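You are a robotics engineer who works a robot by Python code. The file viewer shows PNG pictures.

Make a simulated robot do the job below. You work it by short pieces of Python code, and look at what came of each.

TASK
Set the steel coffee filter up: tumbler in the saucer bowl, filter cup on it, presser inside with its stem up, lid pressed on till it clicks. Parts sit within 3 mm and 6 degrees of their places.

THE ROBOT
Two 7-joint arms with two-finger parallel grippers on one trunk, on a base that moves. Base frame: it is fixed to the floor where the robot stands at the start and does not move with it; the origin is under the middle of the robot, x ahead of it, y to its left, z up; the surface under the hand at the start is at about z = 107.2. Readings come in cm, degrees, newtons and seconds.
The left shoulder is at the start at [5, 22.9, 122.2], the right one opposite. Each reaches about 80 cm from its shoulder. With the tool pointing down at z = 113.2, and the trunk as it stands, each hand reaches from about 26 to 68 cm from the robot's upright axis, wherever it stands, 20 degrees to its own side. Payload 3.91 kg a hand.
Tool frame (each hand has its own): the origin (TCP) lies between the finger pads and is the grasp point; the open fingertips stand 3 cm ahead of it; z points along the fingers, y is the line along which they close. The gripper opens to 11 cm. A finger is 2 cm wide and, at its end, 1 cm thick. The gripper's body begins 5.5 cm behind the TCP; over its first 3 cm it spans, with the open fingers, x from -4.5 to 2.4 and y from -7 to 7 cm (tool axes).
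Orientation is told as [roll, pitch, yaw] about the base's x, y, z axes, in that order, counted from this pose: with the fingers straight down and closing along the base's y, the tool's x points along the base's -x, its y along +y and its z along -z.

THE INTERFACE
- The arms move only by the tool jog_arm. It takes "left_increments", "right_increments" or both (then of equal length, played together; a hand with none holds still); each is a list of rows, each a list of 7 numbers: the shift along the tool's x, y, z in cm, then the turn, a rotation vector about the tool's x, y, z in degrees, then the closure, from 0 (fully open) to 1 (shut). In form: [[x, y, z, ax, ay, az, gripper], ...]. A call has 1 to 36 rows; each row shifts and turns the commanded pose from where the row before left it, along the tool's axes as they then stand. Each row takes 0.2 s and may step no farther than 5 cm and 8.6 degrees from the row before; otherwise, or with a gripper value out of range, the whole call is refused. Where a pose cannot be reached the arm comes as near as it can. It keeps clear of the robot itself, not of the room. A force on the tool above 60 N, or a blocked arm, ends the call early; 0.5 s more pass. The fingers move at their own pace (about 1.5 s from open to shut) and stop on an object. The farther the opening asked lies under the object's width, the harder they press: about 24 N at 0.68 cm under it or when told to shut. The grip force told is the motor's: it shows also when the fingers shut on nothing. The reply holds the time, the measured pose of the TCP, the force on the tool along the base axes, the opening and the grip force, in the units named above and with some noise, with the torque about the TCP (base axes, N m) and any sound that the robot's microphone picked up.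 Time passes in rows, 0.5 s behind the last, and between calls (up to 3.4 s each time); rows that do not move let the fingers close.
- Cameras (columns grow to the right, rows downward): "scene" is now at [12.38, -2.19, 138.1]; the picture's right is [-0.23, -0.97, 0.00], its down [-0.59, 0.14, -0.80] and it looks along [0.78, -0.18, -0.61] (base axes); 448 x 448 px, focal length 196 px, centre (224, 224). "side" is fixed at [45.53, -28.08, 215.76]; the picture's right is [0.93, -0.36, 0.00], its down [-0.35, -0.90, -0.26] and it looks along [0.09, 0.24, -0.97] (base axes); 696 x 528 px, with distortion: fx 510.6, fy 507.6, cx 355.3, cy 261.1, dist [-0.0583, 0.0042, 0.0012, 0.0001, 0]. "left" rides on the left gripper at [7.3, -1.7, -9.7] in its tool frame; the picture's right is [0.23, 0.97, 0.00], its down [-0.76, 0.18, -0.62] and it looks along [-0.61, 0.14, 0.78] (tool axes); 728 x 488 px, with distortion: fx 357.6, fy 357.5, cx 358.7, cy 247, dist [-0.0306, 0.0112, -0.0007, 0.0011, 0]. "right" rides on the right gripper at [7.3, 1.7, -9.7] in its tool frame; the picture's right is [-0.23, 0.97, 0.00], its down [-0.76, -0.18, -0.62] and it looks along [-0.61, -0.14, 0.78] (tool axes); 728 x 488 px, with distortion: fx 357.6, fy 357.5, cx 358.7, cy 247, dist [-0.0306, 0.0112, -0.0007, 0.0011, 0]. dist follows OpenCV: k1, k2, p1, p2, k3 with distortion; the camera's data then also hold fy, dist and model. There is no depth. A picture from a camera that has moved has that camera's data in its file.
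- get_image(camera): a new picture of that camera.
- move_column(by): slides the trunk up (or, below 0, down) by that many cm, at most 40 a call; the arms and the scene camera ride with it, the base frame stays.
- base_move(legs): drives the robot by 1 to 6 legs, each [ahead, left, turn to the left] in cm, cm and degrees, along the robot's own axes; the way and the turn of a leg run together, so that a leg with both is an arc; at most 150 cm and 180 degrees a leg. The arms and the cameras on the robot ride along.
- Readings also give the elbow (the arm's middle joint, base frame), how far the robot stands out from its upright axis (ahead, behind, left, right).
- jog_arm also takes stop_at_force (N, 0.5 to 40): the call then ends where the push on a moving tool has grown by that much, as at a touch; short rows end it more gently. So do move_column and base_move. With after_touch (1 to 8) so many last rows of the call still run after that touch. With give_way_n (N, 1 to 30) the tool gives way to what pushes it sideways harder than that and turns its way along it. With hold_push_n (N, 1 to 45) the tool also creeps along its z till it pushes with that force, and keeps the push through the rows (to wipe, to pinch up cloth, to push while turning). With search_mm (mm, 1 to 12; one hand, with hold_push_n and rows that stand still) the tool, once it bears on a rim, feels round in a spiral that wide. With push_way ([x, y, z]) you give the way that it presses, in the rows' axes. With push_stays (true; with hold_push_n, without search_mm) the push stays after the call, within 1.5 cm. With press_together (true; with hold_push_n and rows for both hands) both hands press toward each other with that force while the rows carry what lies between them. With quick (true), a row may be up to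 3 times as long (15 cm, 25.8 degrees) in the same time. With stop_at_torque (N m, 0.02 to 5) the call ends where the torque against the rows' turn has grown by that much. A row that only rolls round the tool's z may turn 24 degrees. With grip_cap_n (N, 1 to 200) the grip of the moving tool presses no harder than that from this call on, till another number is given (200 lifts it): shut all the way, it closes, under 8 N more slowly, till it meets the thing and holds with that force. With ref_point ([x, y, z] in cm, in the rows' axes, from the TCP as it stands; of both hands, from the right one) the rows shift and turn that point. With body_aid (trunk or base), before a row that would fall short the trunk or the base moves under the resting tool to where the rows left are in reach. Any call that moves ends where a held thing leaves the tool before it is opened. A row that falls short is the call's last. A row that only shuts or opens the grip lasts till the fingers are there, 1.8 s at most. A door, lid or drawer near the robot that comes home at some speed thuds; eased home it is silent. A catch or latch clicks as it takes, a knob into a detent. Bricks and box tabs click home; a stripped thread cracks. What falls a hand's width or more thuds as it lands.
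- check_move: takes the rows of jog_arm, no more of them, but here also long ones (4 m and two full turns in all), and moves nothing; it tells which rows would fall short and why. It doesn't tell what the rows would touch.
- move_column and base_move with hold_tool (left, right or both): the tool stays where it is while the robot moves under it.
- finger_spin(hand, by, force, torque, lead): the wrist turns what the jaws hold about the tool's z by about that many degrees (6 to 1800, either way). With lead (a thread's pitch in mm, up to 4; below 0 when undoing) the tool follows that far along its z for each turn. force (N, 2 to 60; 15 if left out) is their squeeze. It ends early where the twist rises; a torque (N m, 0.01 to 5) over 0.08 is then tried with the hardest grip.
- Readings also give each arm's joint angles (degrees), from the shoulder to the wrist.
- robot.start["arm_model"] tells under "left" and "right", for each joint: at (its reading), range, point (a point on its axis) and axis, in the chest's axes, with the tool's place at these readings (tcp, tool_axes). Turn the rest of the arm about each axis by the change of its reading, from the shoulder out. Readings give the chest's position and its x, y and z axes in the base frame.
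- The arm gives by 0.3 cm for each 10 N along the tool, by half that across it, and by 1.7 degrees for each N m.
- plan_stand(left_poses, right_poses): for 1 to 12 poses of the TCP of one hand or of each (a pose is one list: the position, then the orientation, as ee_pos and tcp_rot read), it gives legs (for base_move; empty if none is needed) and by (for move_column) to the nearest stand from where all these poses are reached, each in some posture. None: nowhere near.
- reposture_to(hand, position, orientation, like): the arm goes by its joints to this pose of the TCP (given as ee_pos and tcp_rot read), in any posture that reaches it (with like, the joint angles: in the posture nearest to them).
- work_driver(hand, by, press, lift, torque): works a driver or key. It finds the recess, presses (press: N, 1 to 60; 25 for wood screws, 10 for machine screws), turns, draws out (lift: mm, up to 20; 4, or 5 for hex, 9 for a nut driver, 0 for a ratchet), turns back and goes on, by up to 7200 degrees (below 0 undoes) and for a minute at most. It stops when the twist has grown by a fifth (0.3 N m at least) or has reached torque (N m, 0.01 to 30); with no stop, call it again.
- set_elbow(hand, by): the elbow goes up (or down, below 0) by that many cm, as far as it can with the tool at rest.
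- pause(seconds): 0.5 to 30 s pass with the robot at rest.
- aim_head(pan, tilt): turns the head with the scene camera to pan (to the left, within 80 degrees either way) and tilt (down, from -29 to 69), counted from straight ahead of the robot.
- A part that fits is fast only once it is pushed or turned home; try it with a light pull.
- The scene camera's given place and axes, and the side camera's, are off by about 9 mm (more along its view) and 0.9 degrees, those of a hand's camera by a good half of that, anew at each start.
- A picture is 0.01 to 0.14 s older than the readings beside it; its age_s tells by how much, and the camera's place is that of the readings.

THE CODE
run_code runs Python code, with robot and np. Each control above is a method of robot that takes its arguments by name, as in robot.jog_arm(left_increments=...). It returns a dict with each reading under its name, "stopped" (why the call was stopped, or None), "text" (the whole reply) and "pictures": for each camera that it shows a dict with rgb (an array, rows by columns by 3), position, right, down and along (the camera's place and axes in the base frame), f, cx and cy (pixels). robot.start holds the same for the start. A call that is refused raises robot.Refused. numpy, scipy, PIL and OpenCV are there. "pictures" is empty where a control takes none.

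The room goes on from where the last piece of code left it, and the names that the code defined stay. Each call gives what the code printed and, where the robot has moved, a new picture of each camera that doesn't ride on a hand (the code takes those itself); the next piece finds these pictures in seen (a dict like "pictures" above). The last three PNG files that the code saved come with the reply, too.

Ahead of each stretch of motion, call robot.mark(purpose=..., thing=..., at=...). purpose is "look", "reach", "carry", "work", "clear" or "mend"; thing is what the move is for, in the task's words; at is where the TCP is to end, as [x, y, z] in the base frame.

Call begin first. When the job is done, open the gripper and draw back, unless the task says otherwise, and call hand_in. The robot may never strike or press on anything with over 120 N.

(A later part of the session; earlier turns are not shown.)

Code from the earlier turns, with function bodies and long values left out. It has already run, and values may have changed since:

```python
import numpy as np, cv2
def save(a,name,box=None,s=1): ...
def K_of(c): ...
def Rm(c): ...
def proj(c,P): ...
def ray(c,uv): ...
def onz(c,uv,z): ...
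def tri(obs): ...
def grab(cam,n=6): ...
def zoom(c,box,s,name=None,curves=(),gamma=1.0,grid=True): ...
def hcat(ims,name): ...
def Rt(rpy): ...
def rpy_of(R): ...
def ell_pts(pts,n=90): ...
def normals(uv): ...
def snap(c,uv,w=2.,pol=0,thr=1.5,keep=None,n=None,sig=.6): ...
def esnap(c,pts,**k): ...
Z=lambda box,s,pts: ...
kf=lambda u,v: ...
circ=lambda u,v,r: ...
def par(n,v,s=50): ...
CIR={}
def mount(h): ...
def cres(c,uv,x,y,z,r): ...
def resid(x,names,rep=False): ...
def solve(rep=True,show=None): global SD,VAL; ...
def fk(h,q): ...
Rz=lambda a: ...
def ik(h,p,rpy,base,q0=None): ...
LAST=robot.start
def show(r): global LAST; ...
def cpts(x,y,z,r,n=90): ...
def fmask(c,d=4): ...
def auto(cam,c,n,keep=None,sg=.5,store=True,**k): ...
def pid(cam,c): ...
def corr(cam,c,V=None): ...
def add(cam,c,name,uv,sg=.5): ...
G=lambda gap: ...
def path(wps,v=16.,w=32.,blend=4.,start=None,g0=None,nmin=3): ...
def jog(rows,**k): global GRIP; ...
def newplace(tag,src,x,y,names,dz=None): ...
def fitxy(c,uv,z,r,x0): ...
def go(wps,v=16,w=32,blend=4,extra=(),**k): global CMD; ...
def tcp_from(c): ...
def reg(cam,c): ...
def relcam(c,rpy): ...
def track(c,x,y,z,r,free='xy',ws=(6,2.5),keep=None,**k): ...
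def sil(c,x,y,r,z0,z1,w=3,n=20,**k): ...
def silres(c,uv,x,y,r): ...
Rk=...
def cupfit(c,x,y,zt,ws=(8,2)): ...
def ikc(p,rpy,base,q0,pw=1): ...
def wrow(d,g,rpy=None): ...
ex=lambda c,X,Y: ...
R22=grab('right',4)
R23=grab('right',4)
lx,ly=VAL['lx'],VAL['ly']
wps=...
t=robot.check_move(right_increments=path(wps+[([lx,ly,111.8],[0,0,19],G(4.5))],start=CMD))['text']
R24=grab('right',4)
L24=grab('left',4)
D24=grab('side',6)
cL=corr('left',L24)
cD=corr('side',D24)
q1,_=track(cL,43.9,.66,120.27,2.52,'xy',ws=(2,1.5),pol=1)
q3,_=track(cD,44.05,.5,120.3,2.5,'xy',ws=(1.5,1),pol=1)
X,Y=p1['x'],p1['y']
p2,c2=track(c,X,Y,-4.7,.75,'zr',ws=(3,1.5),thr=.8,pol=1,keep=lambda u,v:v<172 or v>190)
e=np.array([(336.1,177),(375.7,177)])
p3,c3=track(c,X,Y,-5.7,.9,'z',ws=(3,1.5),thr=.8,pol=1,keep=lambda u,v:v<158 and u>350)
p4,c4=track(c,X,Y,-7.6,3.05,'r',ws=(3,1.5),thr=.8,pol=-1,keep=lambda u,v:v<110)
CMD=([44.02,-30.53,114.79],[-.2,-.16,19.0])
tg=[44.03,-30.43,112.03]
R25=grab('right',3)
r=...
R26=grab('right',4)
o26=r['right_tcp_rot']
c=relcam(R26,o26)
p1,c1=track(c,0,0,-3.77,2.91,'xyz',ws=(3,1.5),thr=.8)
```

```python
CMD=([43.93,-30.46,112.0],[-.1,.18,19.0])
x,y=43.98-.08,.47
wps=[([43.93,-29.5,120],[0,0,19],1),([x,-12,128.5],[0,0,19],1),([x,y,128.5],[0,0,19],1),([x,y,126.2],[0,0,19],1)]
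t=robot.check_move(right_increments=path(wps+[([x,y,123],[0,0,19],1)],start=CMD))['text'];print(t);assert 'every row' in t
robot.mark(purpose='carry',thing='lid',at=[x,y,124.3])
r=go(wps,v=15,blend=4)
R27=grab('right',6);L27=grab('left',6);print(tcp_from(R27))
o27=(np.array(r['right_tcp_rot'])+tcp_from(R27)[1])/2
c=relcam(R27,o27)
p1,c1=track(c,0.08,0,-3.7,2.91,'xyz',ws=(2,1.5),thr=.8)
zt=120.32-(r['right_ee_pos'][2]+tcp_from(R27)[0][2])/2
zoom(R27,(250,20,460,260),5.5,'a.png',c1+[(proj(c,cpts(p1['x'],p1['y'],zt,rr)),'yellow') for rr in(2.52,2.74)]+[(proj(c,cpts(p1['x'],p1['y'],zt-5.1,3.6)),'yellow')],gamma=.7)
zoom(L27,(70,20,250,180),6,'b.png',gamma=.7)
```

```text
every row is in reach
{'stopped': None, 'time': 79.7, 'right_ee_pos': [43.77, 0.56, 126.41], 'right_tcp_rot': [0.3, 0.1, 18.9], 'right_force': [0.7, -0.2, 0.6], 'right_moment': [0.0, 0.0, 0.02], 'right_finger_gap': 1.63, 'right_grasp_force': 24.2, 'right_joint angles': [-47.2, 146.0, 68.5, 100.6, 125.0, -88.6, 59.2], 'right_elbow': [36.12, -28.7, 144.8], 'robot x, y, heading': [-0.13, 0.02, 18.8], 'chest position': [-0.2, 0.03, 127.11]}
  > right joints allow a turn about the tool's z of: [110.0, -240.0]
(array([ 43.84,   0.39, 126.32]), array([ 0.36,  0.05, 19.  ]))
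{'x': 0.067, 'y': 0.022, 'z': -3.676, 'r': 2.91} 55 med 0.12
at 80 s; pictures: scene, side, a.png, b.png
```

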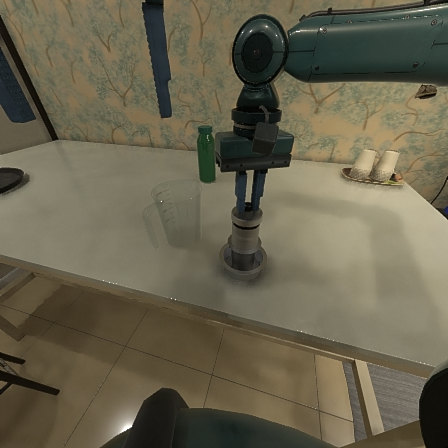

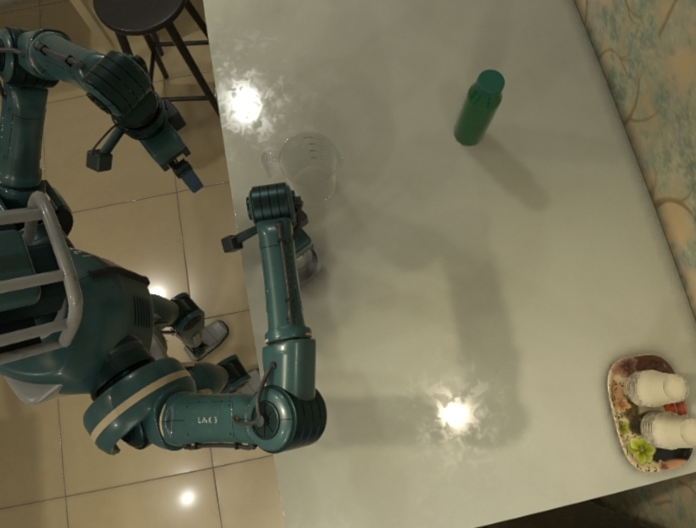

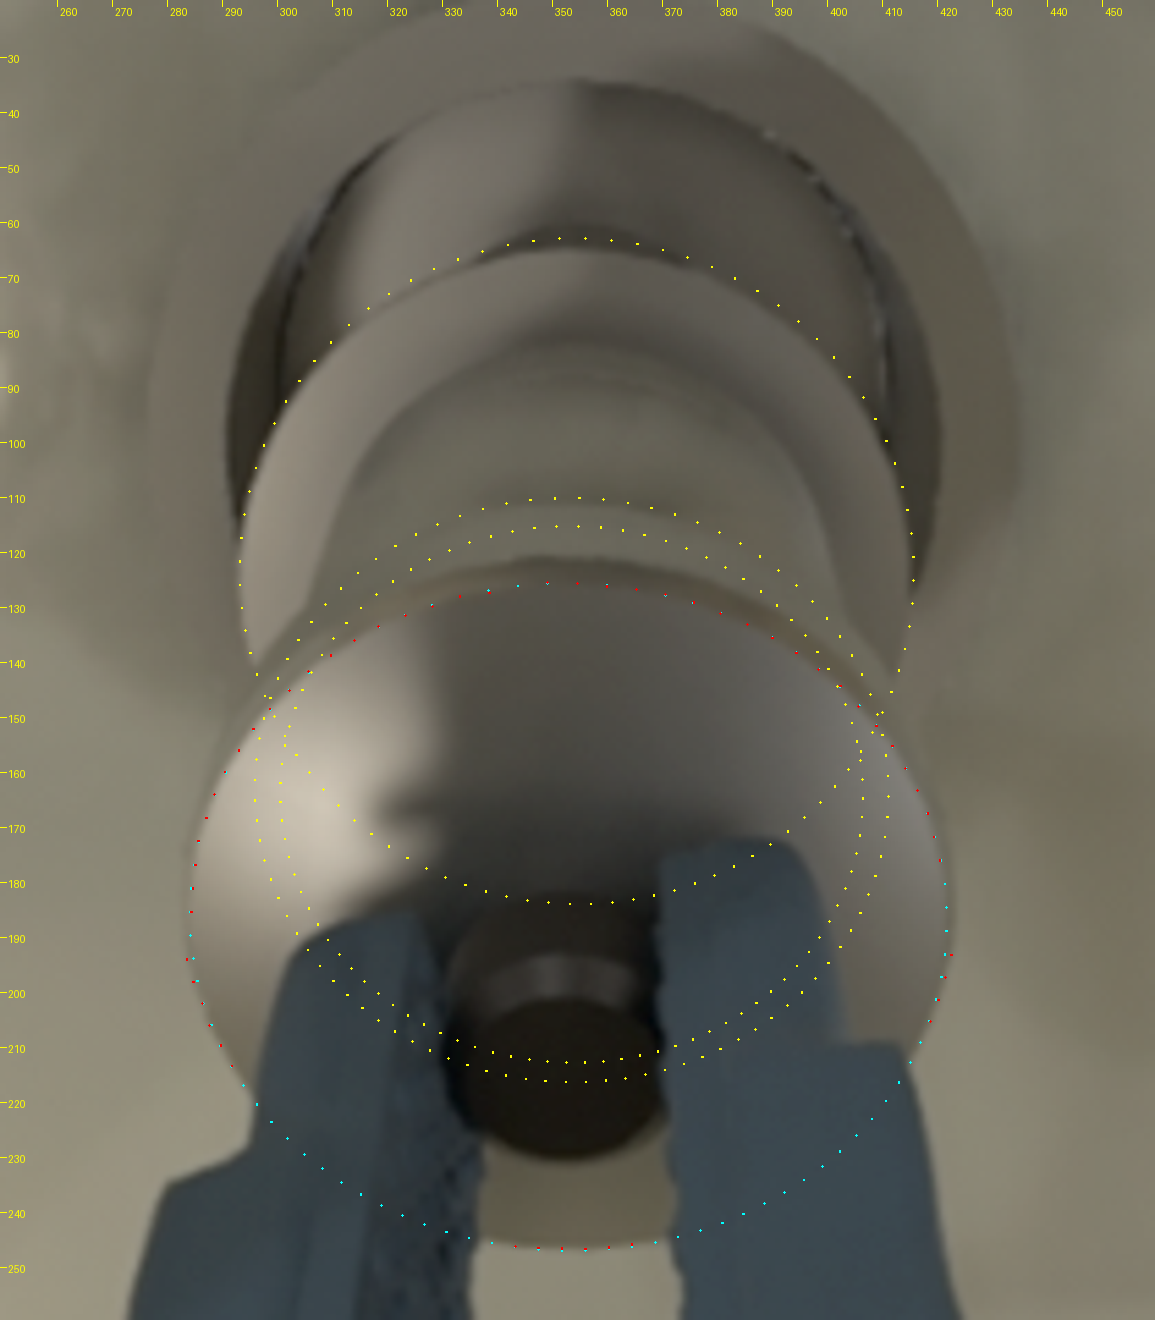

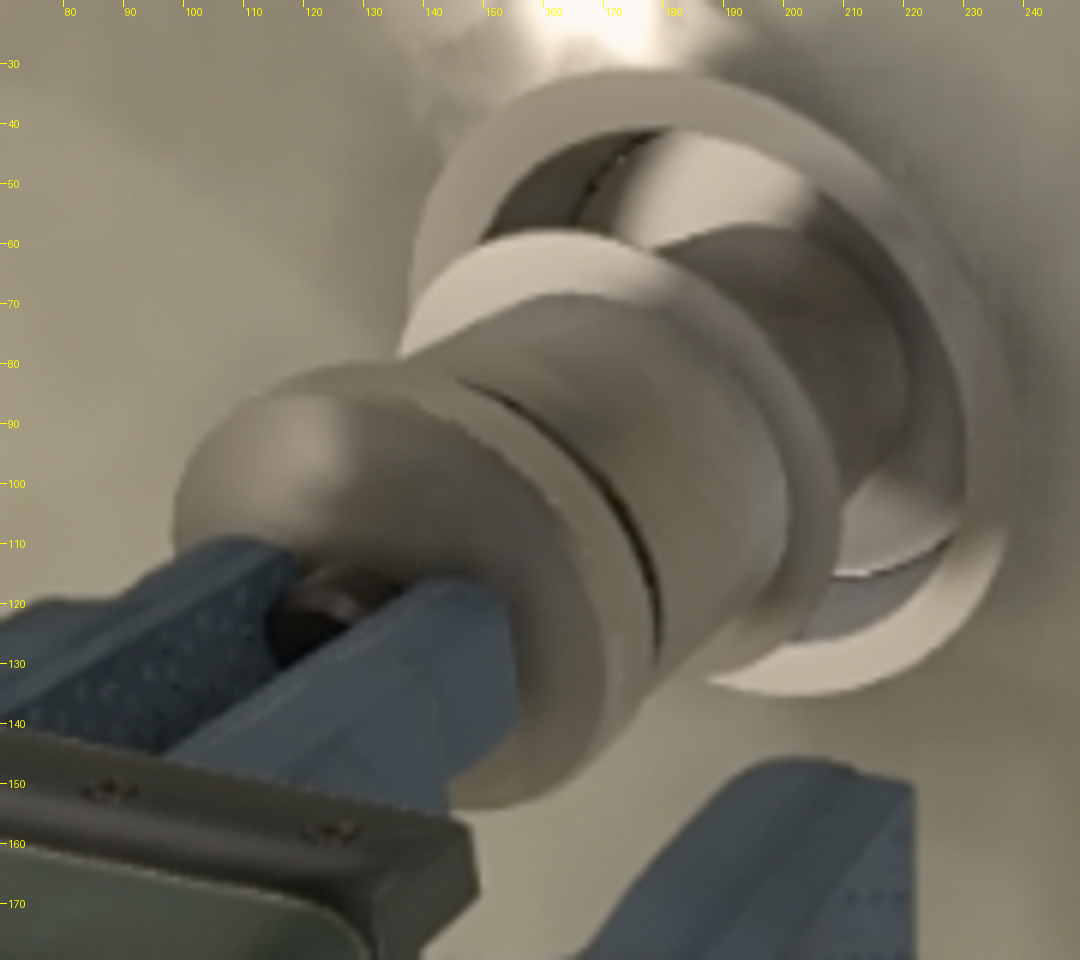

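```python
def flange(c,x,y,zt,vmax):
    a,ca=track(c,x,y,zt-5.15,3.6,'xy',ws=(3.5,1.5),pol=-1,keep=lambda u,v:v<vmax,thr=1)
    b,cb=track(c,x,y,zt-5.15,3.6,'xyz',ws=(3.5,1.5),pol=-1,keep=lambda u,v:v<vmax,thr=1)
    d,cd=track(c,x,y,zt-9.53,4.48,'xy',ws=(3.5,1.5),pol=1,keep=lambda u,v:v<vmax,thr=1)
    return a,ca+cd
print('R22 rim -0.002,0.047');flange(relcam(R22,[0,-.2,18.8]),0,.05,-7.406,112)
print('R23 rim 0.083,0.043');flange(relcam(R23,[0,0,19.2]),.08,.04,-1.092,148)
print('now');a,ca=flange(c,.15,0,zt,122)
cL=corr('left',L24);cL['rgb']=L24['rgb']
track(cL,43.86,.7,115.2,3.6,'xy',ws=(2,1.5),pol=-1,keep=lambda u,v:v<75 or u>200)
cL['rgb']=L27['rgb']
track(cL,43.86,.7,115.2,3.6,'xy',ws=(2,1.5),pol=-1,keep=lambda u,v:v<75 or u>200)
_,l1=track(cL,43.8,.65,120.27-zt-3.68,2.91,'xy',ws=(2,1.5),keep=lambda u,v:u>108 and (v<112 or u>156),thr=1)
_,l1=track(cL,43.8,.65,120.27-zt-3.68,2.91,'xyz',ws=(2,1.5),keep=lambda u,v:(v<112 or u>146),thr=1)
hcat([zoom(R27,(270,20,440,160),5,None,ca,gamma=.7),zoom(L27,(90,50,220,160),7,None,l1,gamma=.7)],'a.png')
```

```text
R22 rim -0.002,0.047
{'x': 0.037, 'y': 0.038, 'z': -12.556, 'r': 3.6} 41 med 0.13
{'x': 0.031, 'y': 0.037, 'z': -12.507, 'r': 3.6} 41 med 0.12
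{'x': 0.054, 'y': 0.099, 'z': -16.936, 'r': 4.48} 48 med 0.15
R23 rim 0.083,0.043
{'x': 0.124, 'y': 0.033, 'z': -6.242, 'r': 3.6} 38 med 0.20
{'x': 0.104, 'y': 0.033, 'z': -6.147, 'r': 3.6} 36 med 0.12
{'x': 0.127, 'y': 0.089, 'z': -10.622, 'r': 4.48} 45 med 0.12
now
{'x': 0.185, 'y': 0.021, 'z': -11.195, 'r': 3.6} 40 med 0.18
{'x': 0.176, 'y': 0.022, 'z': -11.131, 'r': 3.6} 40 med 0.17
{'x': 0.19, 'y': 0.078, 'z': -15.575, 'r': 4.48} 48 med 0.18
{'x': 43.839, 'y': 0.693, 'z': 115.2, 'r': 3.6} 36 med 0.11
{'x': 43.846, 'y': 0.693, 'z': 115.2, 'r': 3.6} 36 med 0.10
{'x': 43.83, 'y': 0.571, 'z': 122.635, 'r': 2.91} 31 med 0.16
{'x': 43.851, 'y': 0.558, 'z': 122.584, 'r': 2.91} 46 med 0.17
at 80 s; pictures: a.png
```

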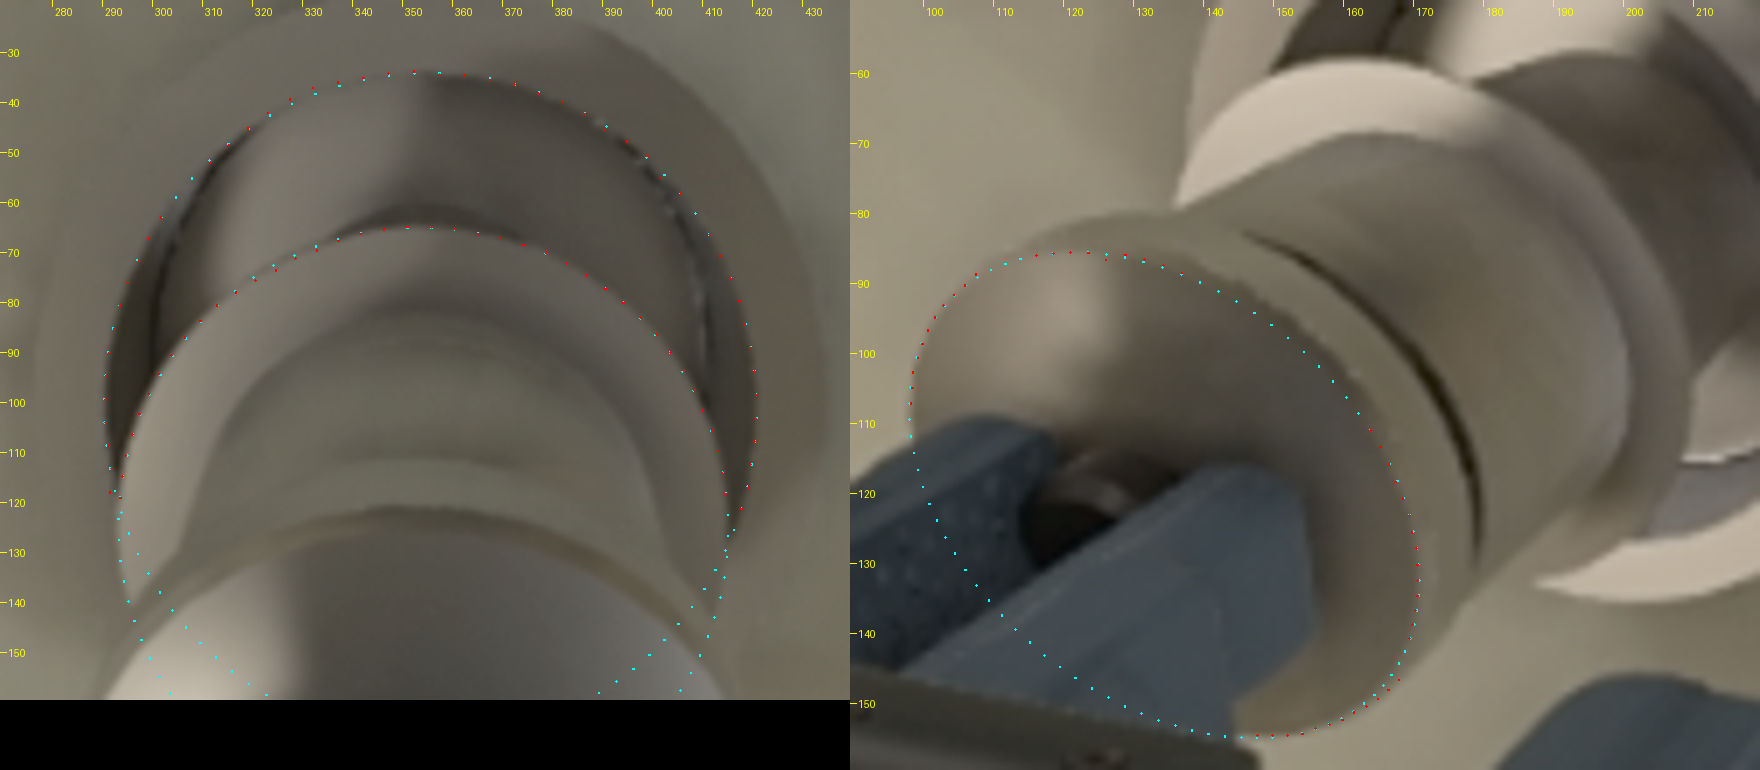

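```python
CMD=([43.81,.47,126.36],[.33,.07,18.95])
x,y=43.81+.065,.47+.06
robot.mark(purpose='carry',thing='lid',at=[x,y,124.4])
r=go([([x,y,125.8],[-.05,.1,19],1),([x,y,125.2],[-.05,.1,19],1)],v=2,extra=[[0,0,.14,0,0,0,1]]*11,stop_at_force=5)
def lidcheck(name):
    global Rk,Lk
    Rk=grab('right',6);Lk=grab('left',6);print(tcp_from(Rk))
    o=(np.array(LAST['right_tcp_rot'])+tcp_from(Rk)[1])/2;c=relcam(Rk,o)
    p1,c1=track(c,0.07,0,-3.68,2.91,'xyz',ws=(3,1.5),thr=.8)
    zt=120.32-(LAST['right_ee_pos'][2]+tcp_from(Rk)[0][2])/2
    a,ca=flange(c,.1,0,zt,130)
    cL=corr('left',L24);cL['rgb']=Lk['rgb']
    _,l0=track(cL,43.86,.7,115.2,3.6,'xy',ws=(2,1.5),pol=-1,keep=lambda u,v:v<75 or u>200)
    _,l1=track(cL,43.88,.65,120.27-zt-3.68,2.91,'xyz',ws=(2,1.5),keep=lambda u,v:(v<108 or u>152),thr=1)
    hcat([zoom(Rk,(260,30,450,260),4.5,None,c1+ca,gamma=.7),zoom(Lk,(90,40,220,160),7,None,l0+l1,gamma=.7)],name)
lidcheck('a.png')
```

```text
{'stopped': "stopped in row 15 (right hand): the force on the tool changed by as much as was asked; the commanded pose now lies on the row's line, as far along as the tool got", 'time': 83.2, 'right_ee_pos': [43.95, 0.51, 124.22], 'right_tcp_rot': [-0.2, 0.1, 19.1], 'right_force': [-0.2, -0.5, 0.4], 'right_moment': [0.01, -0.01, -0.01], 'right_finger_gap': 1.63, 'right_grasp_force': 24.2, 'right_joint angles': [-49.3, 145.9, 67.9, 102.1, 122.8, -86.7, 60.1], 'right_elbow': [36.54, -28.46, 144.0], 'robot x, y, heading': [-0.13, 0.02, 18.8], 'chest position': [0.04, 0.05, 127.02]}
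  > right joints allow a turn about the tool's z of: [110.0, -230.0]
  > stopped in row 15 (right hand): the force on the tool changed by as much as was asked; the commanded pose now lies on the row's line, as far along as the tool got
(array([ 44.02,   0.58, 124.22]), array([-0.09,  0.18, 18.97]))
{'x': 0.069, 'y': -0.007, 'z': -3.668, 'r': 2.91} 57 med 0.18
{'x': 0.008, 'y': -0.063, 'z': -9.05, 'r': 3.6} 40 med 0.12
{'x': 0.003, 'y': -0.063, 'z': -9.025, 'r': 3.6} 40 med 0.15
{'x': 0.002, 'y': -0.032, 'z': -13.43, 'r': 4.48} 48 med 0.15
{'x': 43.884, 'y': 0.696, 'z': 115.2, 'r': 3.6} 37 med 0.11
{'x': 43.551, 'y': 0.901, 'z': 121.032, 'r': 2.91} 46 med 0.21
at 83 s; pictures: scene, side, a.png
```

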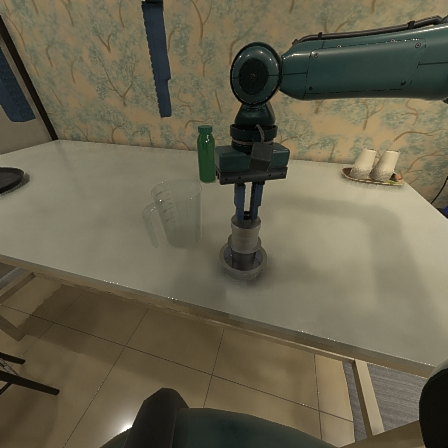

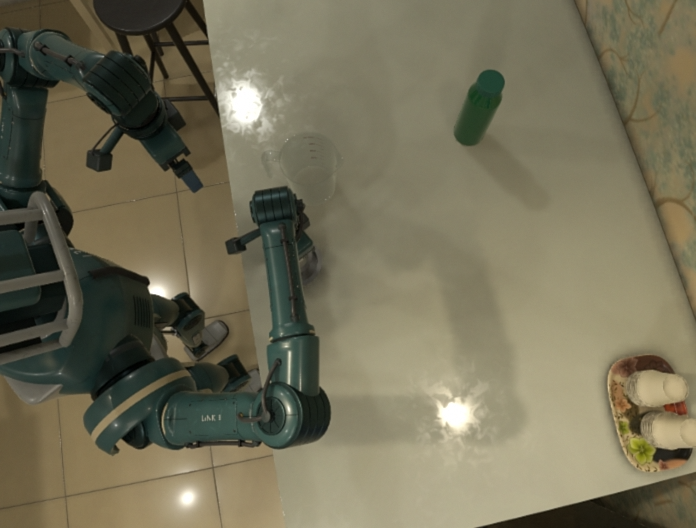

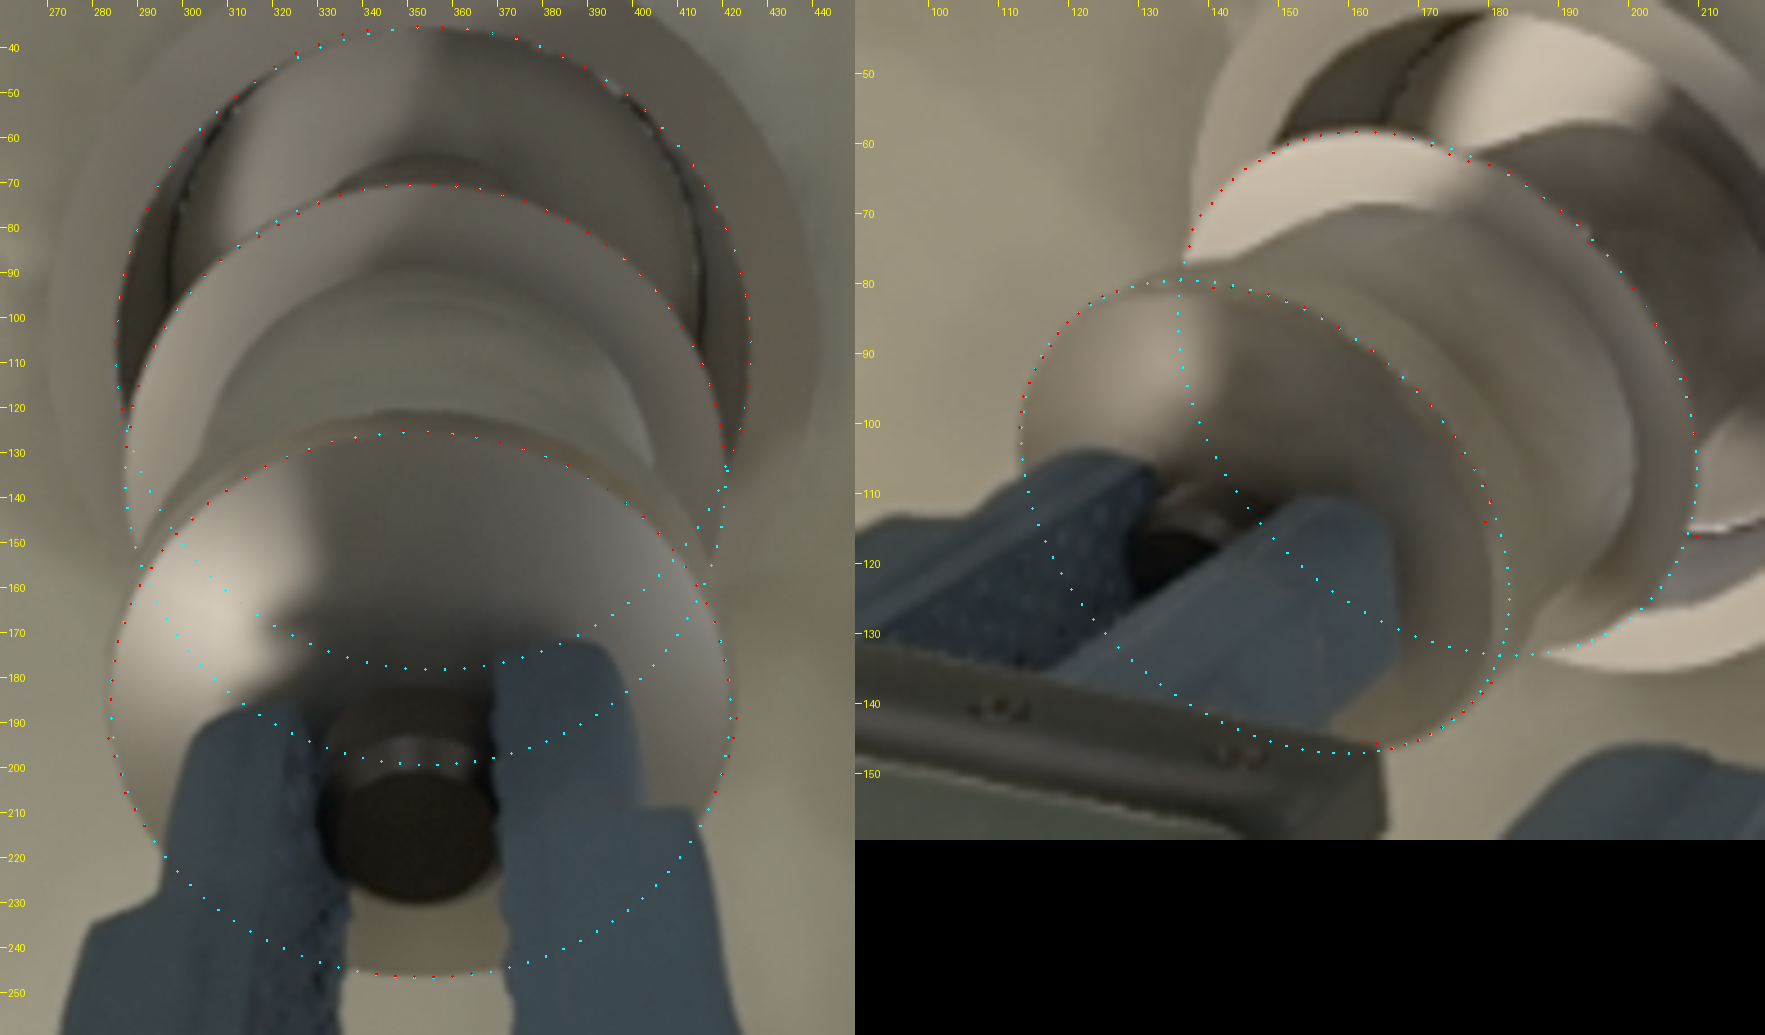

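```python
robot.mark(purpose='work',thing='lid',at=[43.93,.52,124.1])
r=jog([wrow([-.05,-.025,-.05],1)]+[[0,0,0,0,0,0,1]]*7,hold_push_n=20)
print(r['text'][-600:])
lidcheck('a.png')
```

```text
{'stopped': None, 'time': 85.0, 'right_ee_pos': [43.93, 0.61, 123.97], 'right_tcp_rot': [-0.1, -0.5, 18.9], 'right_force': [-0.5, -0.6, 19.8], 'right_moment': [-0.06, 0.0, -0.01], 'right_finger_gap': 1.63, 'right_grasp_force': 24.1, 'right_joint angles': [-49.3, 145.7, 67.5, 102.6, 122.3, -85.8, 60.2], 'right_elbow': [37.01, -28.85, 143.57], 'robot x, y, heading': [-0.13, 0.02, 18.8], 'chest position': [-0.21, -0.02, 127.14]}
  > left_mean force: [0.08, 0.07, 0.01]
  > right_mean force: [0.0, -1.15, 17.49]
  > right joints allow a turn about the tool's z of: [110.0, -230.0]
  > heard: snap
-0.5, -0.6, 19.8]
right_mean force: [0.0, -1.15, 17.49]
right_moment: [-0.06, 0.0, -0.01]
right_finger_gap: 1.63
right_grasp_force: 24.1
right_joint angles: [-49.3, 145.7, 67.5, 102.6, 122.3, -85.8, 60.2]
right_elbow: [37.01, -28.85, 143.57]
right joints allow a turn about the tool's z of: [110.0, -230.0]
trunk travel left (down, up): [-49.1, 1.2]
robot x, y, heading: [-0.13, 0.02, 18.8]
stands out: [46.5, 29.5, 36.4, 45.6]
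chest position: [-0.21, -0.02, 127.14]
chest axes: [[0.9473, 0.3204, 0.0013], [-0.3204, 0.9473, -0.0003], [-0.0013, -0.0001, 1.0]]
head pan, tilt: [-13.1, 37.2]
heard: snap
(array([ 43.95,   0.51, 124.03]), array([-0.06, -0.3 , 18.95]))
{'x': 0.087, 'y': 0.0, 'z': -3.528, 'r': 2.91} 58 med 0.17
{'x': 0.062, 'y': -0.045, 'z': -8.83, 'r': 3.6} 39 med 0.20
{'x': 0.052, 'y': -0.046, 'z': -8.777, 'r': 3.6} 39 med 0.17
{'x': 0.051, 'y': -0.061, 'z': -13.21, 'r': 4.48} 49 med 0.17
{'x': 43.989, 'y': 0.794, 'z': 115.2, 'r': 3.6} 34 med 0.11
{'x': 44.162, 'y': 0.554, 'z': 119.827, 'r': 2.91} 46 med 0.39
at 85 s; pictures: scene, side, a.png
```

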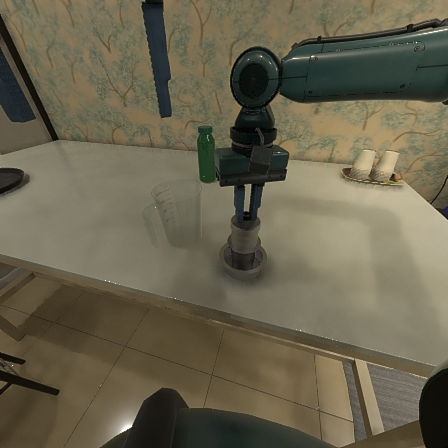

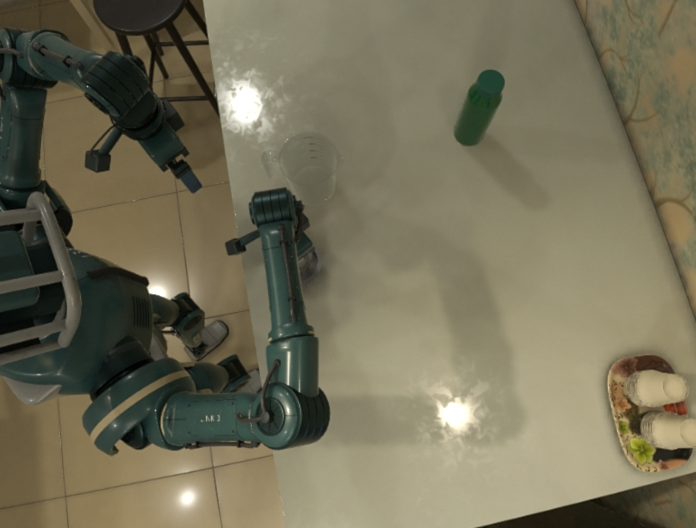

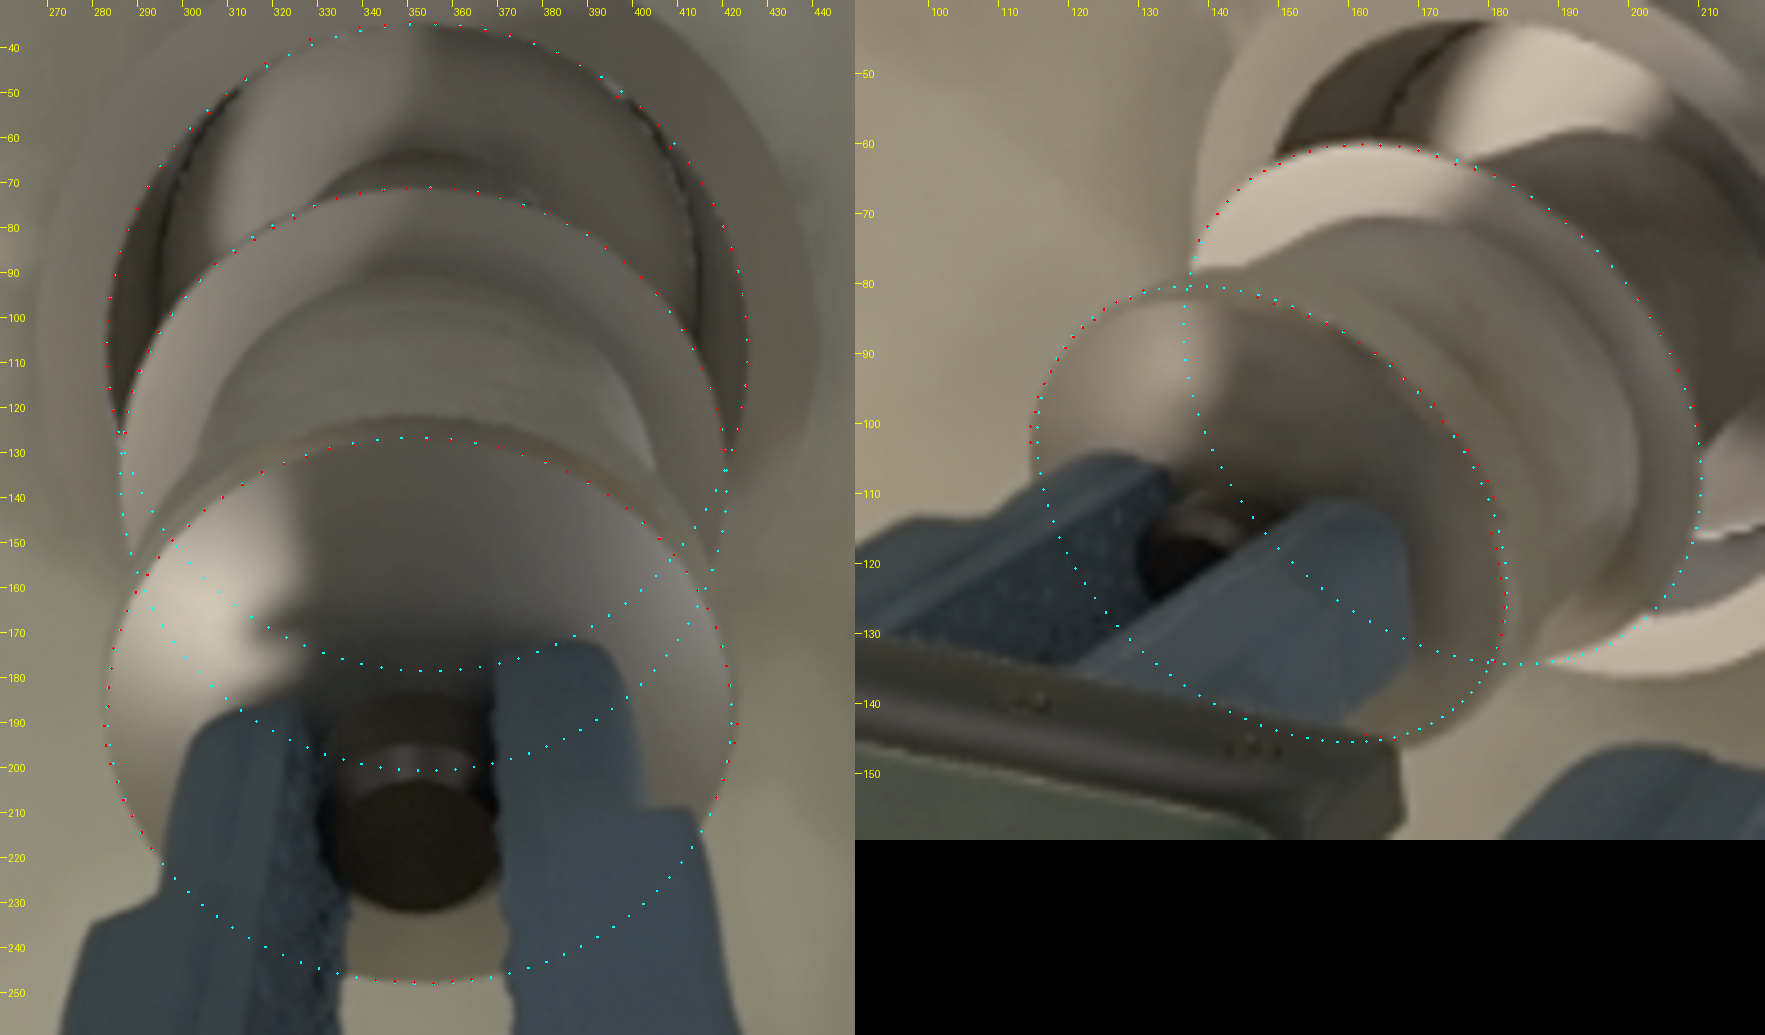

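```python
robot.mark(purpose='work',thing='lid',at=[43.95,.55,124.35])
r=jog([[0,0,-.12,0,0,0,1]]*3)
if r['right_force'][2]>2.5:
    d=r['right_force'][2]*.03+.28
    r=jog([[0,0,-d/3,0,0,0,1]]*3)
lidcheck('a.png')
```

```text
{'stopped': None, 'time': 85.8, 'right_ee_pos': [43.93, 0.59, 123.94], 'right_tcp_rot': [0.1, -0.3, 19.1], 'right_force': [-0.4, 0.0, 12.2], 'right_moment': [-0.03, -0.01, 0.03], 'right_finger_gap': 1.63, 'right_grasp_force': 23.7, 'right_joint angles': [-49.2, 145.7, 67.4, 102.6, 122.5, -85.8, 60.1], 'right_elbow': [36.62, -28.44, 143.82], 'robot x, y, heading': [-0.13, 0.02, 18.8], 'chest position': [-0.16, -0.0, 127.14]}
  > right joints allow a turn about the tool's z of: [110.0, -230.0]
{'stopped': None, 'time': 86.6, 'right_ee_pos': [43.96, 0.62, 123.97], 'right_tcp_rot': [0.0, -0.1, 18.9], 'right_force': [0.3, 1.0, 0.7], 'right_moment': [0.06, -0.03, 0.0], 'right_finger_gap': 1.63, 'right_grasp_force': 24.2, 'right_joint angles': [-49.1, 145.9, 67.3, 102.3, 122.8, -86.0, 60.0], 'right_elbow': [36.58, -28.6, 144.23], 'robot x, y, heading': [-0.13, 0.02, 18.8], 'chest position': [-0.04, -0.1, 127.02]}
  > right joints allow a turn about the tool's z of: [110.0, -230.0]
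(array([ 44.08,   0.58, 124.03]), array([ 0.08,  0.03, 18.93]))
{'x': 0.075, 'y': 0.002, 'z': -3.547, 'r': 2.91} 59 med 0.19
{'x': 0.013, 'y': -0.036, 'z': -8.83, 'r': 3.6} 39 med 0.20
{'x': -0.006, 'y': -0.036, 'z': -8.724, 'r': 3.6} 38 med 0.15
{'x': -0.051, 'y': -0.045, 'z': -13.21, 'r': 4.48} 50 med 0.18
{'x': 43.94, 'y': 0.753, 'z': 115.2, 'r': 3.6} 36 med 0.13
{'x': 44.06, 'y': 0.556, 'z': 119.954, 'r': 2.91} 44 med 0.28
at 87 s; pictures: scene, side, a.png
```

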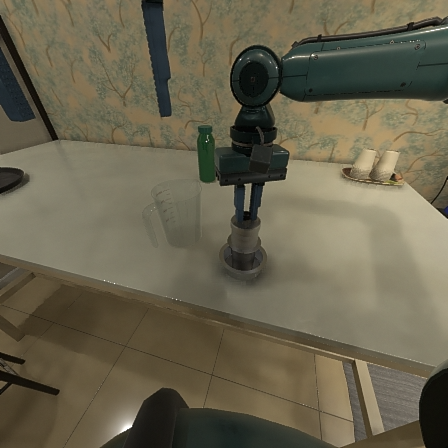

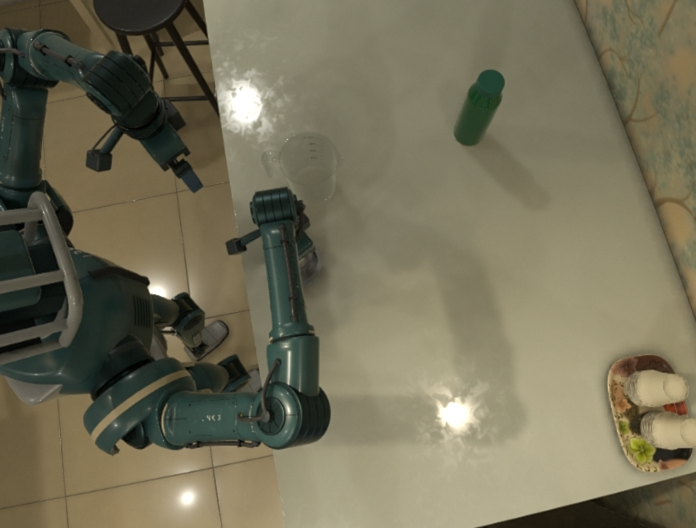

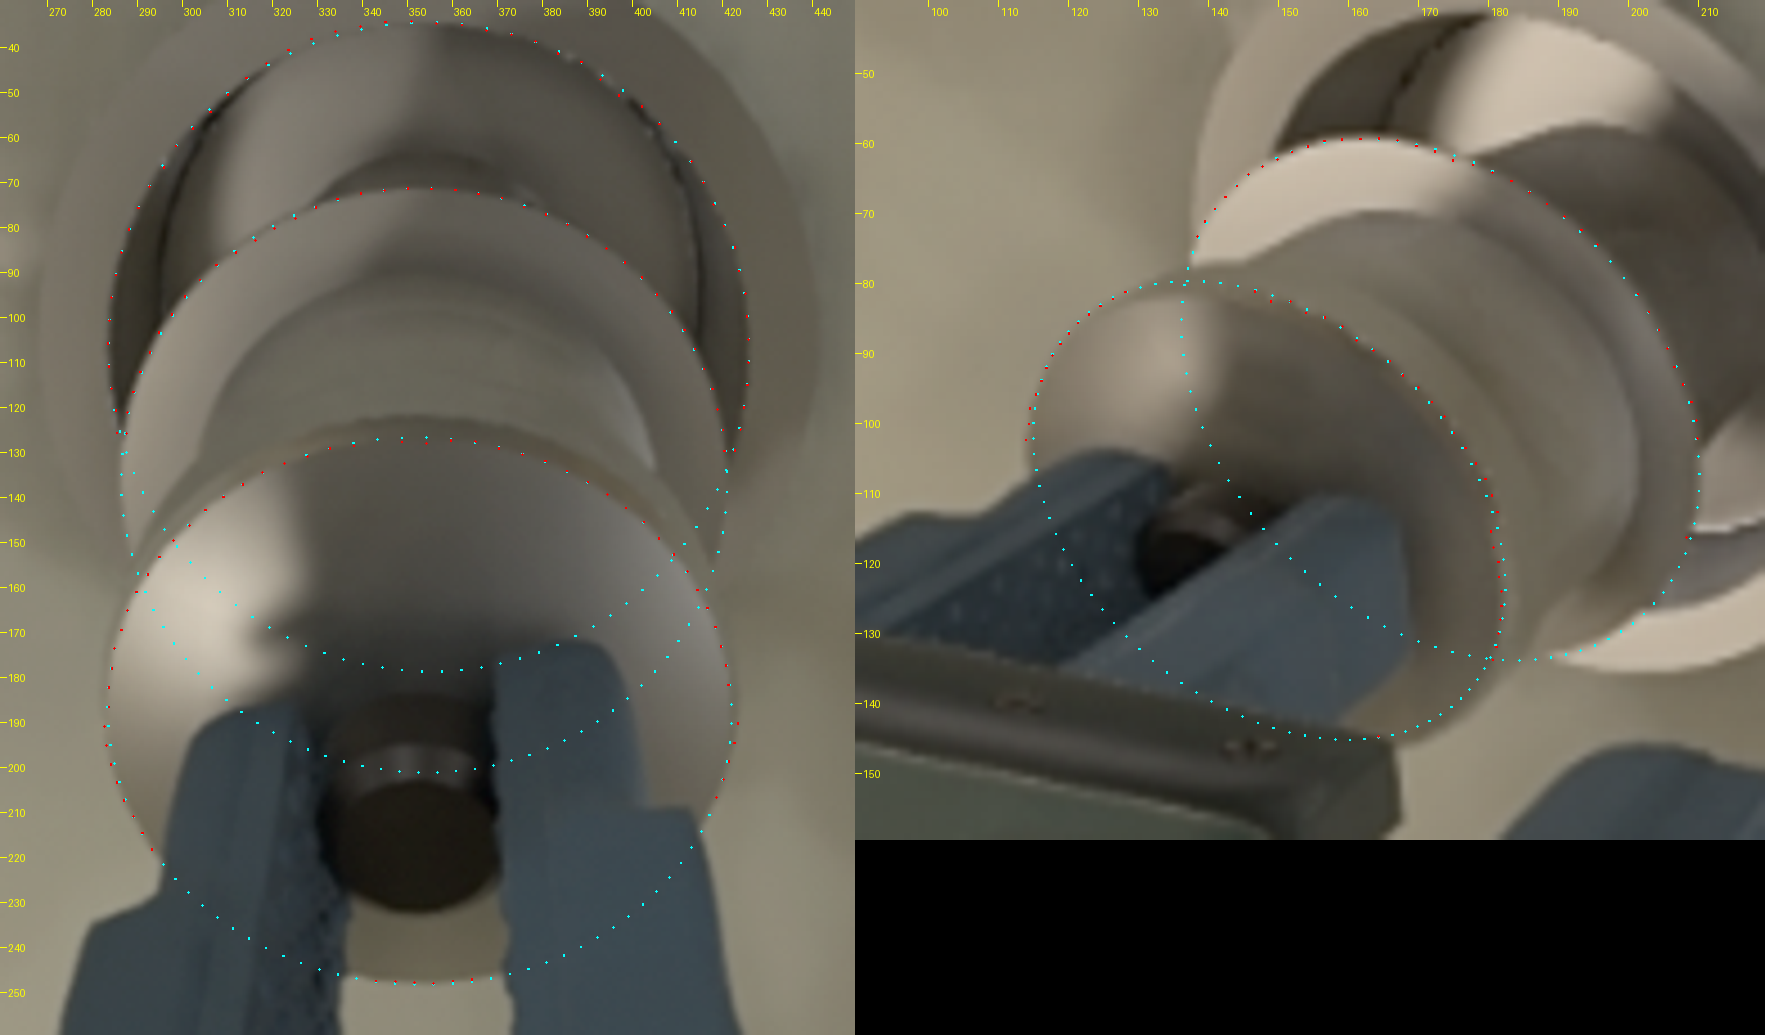

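```python
Ra=Rk
r=jog([[0,0,-.1,0,0,0,1]]*3)
Rb=grab('right',6);print(tcp_from(Rb))
for R_ in (Ra,Rb):
    c=relcam(R_,[0,0,19]);print('--')
    track(c,0.075,0,-3.55,2.91,'yz',ws=(3,1.5),thr=.8)
    track(c,0.0,-.036,-8.75,3.6,'yz',ws=(3,1.5),pol=-1,keep=lambda u,v:v<130,thr=1)
    track(c,-.05,-.045,-13.2,4.48,'yz',ws=(3,1.5),pol=1,keep=lambda u,v:v<130,thr=1)
    track(c,-.05,-.045,-13.2,4.48,'xyz',ws=(3,1.5),pol=1,keep=lambda u,v:v<130,thr=1)
A=Ra['rgb'].astype(float);B=Rb['rgb'].astype(float);B*=A.mean()/B.mean()
zoom(dict(rgb=np.clip(128+5*(B-A),0,255).astype(np.uint8)),(250,0,460,260),4.5,'a.png')
```

```text
{'stopped': None, 'time': 87.5, 'right_ee_pos': [44.03, 0.51, 124.21], 'right_tcp_rot': [-0.1, 0.3, 19.1], 'right_force': [0.4, 0.9, -0.9], 'right_moment': [-0.01, -0.02, -0.01], 'right_finger_gap': 1.63, 'right_grasp_force': 24.3, 'right_joint angles': [-48.8, 146.1, 67.4, 102.0, 123.1, -86.5, 59.8], 'right_elbow': [36.35, -28.43, 144.22], 'robot x, y, heading': [-0.13, 0.02, 18.8], 'chest position': [-0.03, -0.1, 127.04]}
  > right joints allow a turn about the tool's z of: [110.0, -230.0]
(array([ 44.07,   0.57, 124.36]), array([-0.2 ,  0.22, 19.01]))
--
{'x': 0.075, 'y': -0.002, 'z': -3.551, 'r': 2.91} 58 med 0.18
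{'x': 0.0, 'y': -0.044, 'z': -8.765, 'r': 3.6} 38 med 0.17
{'x': -0.05, 'y': -0.057, 'z': -13.217, 'r': 4.48} 50 med 0.19
{'x': -0.057, 'y': -0.056, 'z': -13.199, 'r': 4.48} 49 med 0.16
--
{'x': 0.075, 'y': -0.002, 'z': -3.552, 'r': 2.91} 57 med 0.18
{'x': 0.0, 'y': -0.046, 'z': -8.781, 'r': 3.6} 39 med 0.19
{'x': -0.05, 'y': 0.025, 'z': -13.381, 'r': 4.48} 49 med 0.47
{'x': -0.001, 'y': 0.028, 'z': -13.475, 'r': 4.48} 50 med 0.16
at 88 s; pictures: scene, side, a.png
```

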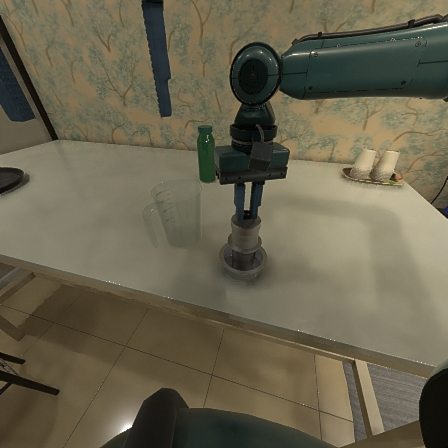

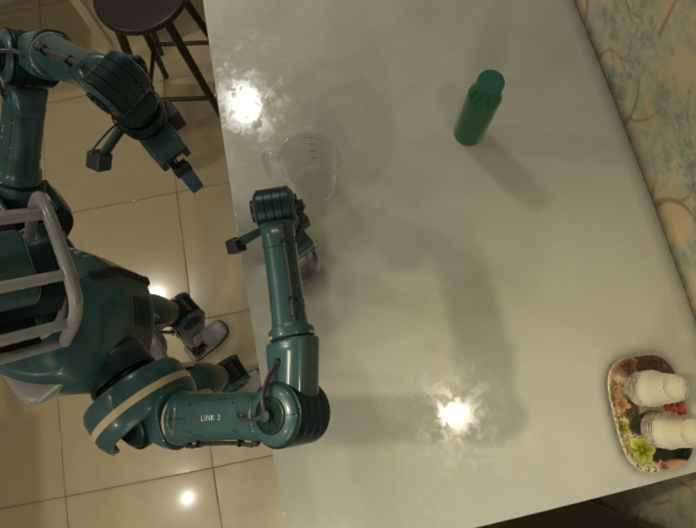

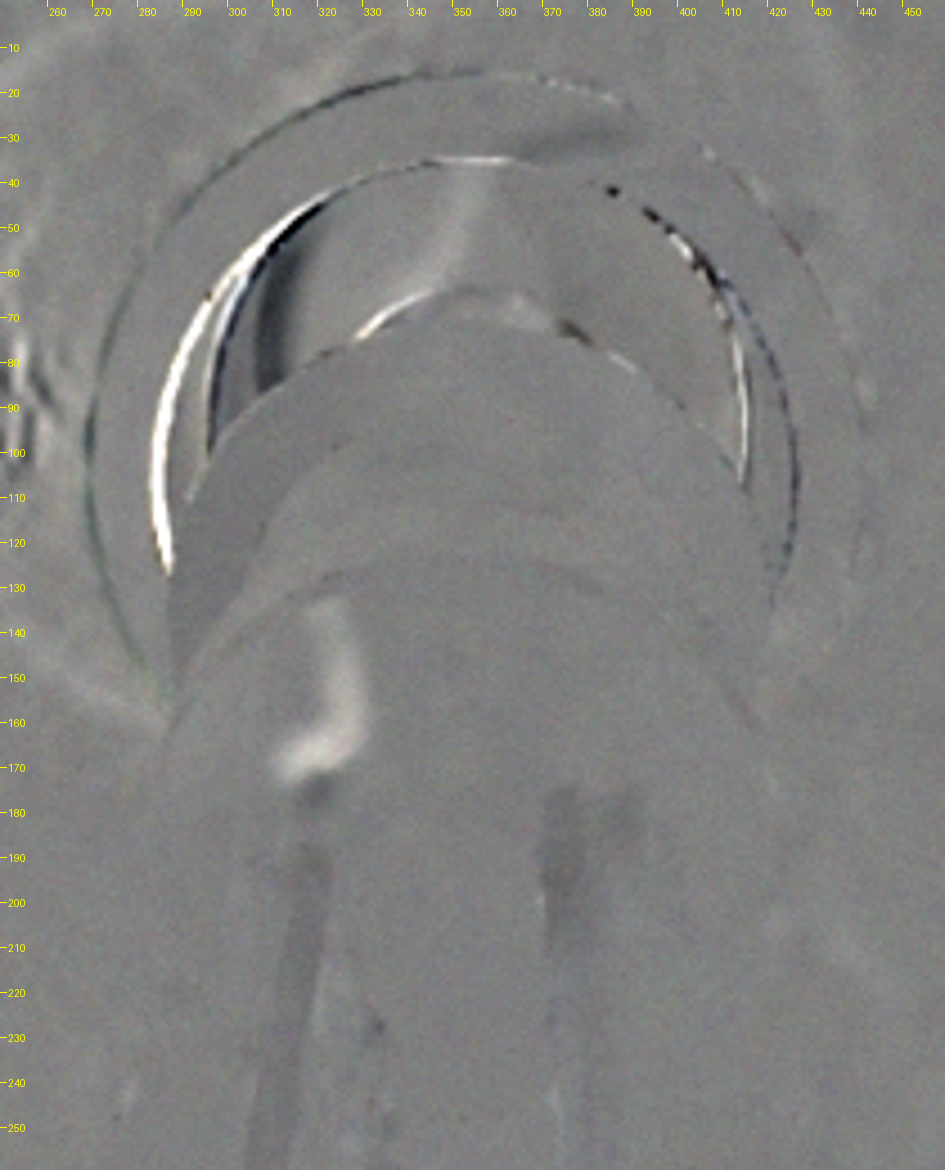

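```python
robot.mark(purpose='work',thing='lid',at=[44.0,.55,124.0])
r=jog([[0,0,.13,0,0,0,1]]*3+[[0,0,0,0,0,0,1]]*2)
Rc=grab('right',4);c=relcam(Rc,[0,0,19])
track(c,0.0,-.036,-8.75,3.6,'yz',ws=(3,1.5),pol=-1,keep=lambda u,v:v<130,thr=1)
b,_=track(c,-.05,-.045,-13.2,4.48,'xyz',ws=(3,1.5),pol=1,keep=lambda u,v:v<130,thr=1)
```

```text
{'stopped': None, 'time': 88.6, 'right_ee_pos': [44.11, 0.55, 124.07], 'right_tcp_rot': [-0.1, -0.1, 19.0], 'right_force': [0.4, -0.4, 3.3], 'right_moment': [0.05, -0.06, 0.02], 'right_finger_gap': 1.63, 'right_grasp_force': 23.7, 'right_joint angles': [-49.0, 145.9, 67.2, 102.4, 122.7, -85.9, 60.0], 'right_elbow': [36.7, -28.51, 144.04], 'robot x, y, heading': [-0.13, 0.02, 18.8], 'chest position': [-0.05, -0.11, 127.04]}
  > left_mean force: [-0.25, 0.22, -0.22]
  > right_mean force: [0.53, -0.09, 1.88]
  > right joints allow a turn about the tool's z of: [110.0, -230.0]
{'x': 0.0, 'y': -0.044, 'z': -8.756, 'r': 3.6} 38 med 0.20
{'x': -0.069, 'y': 0.017, 'z': -13.227, 'r': 4.48} 48 med 0.17
at 89 s; pictures: scene, side
```

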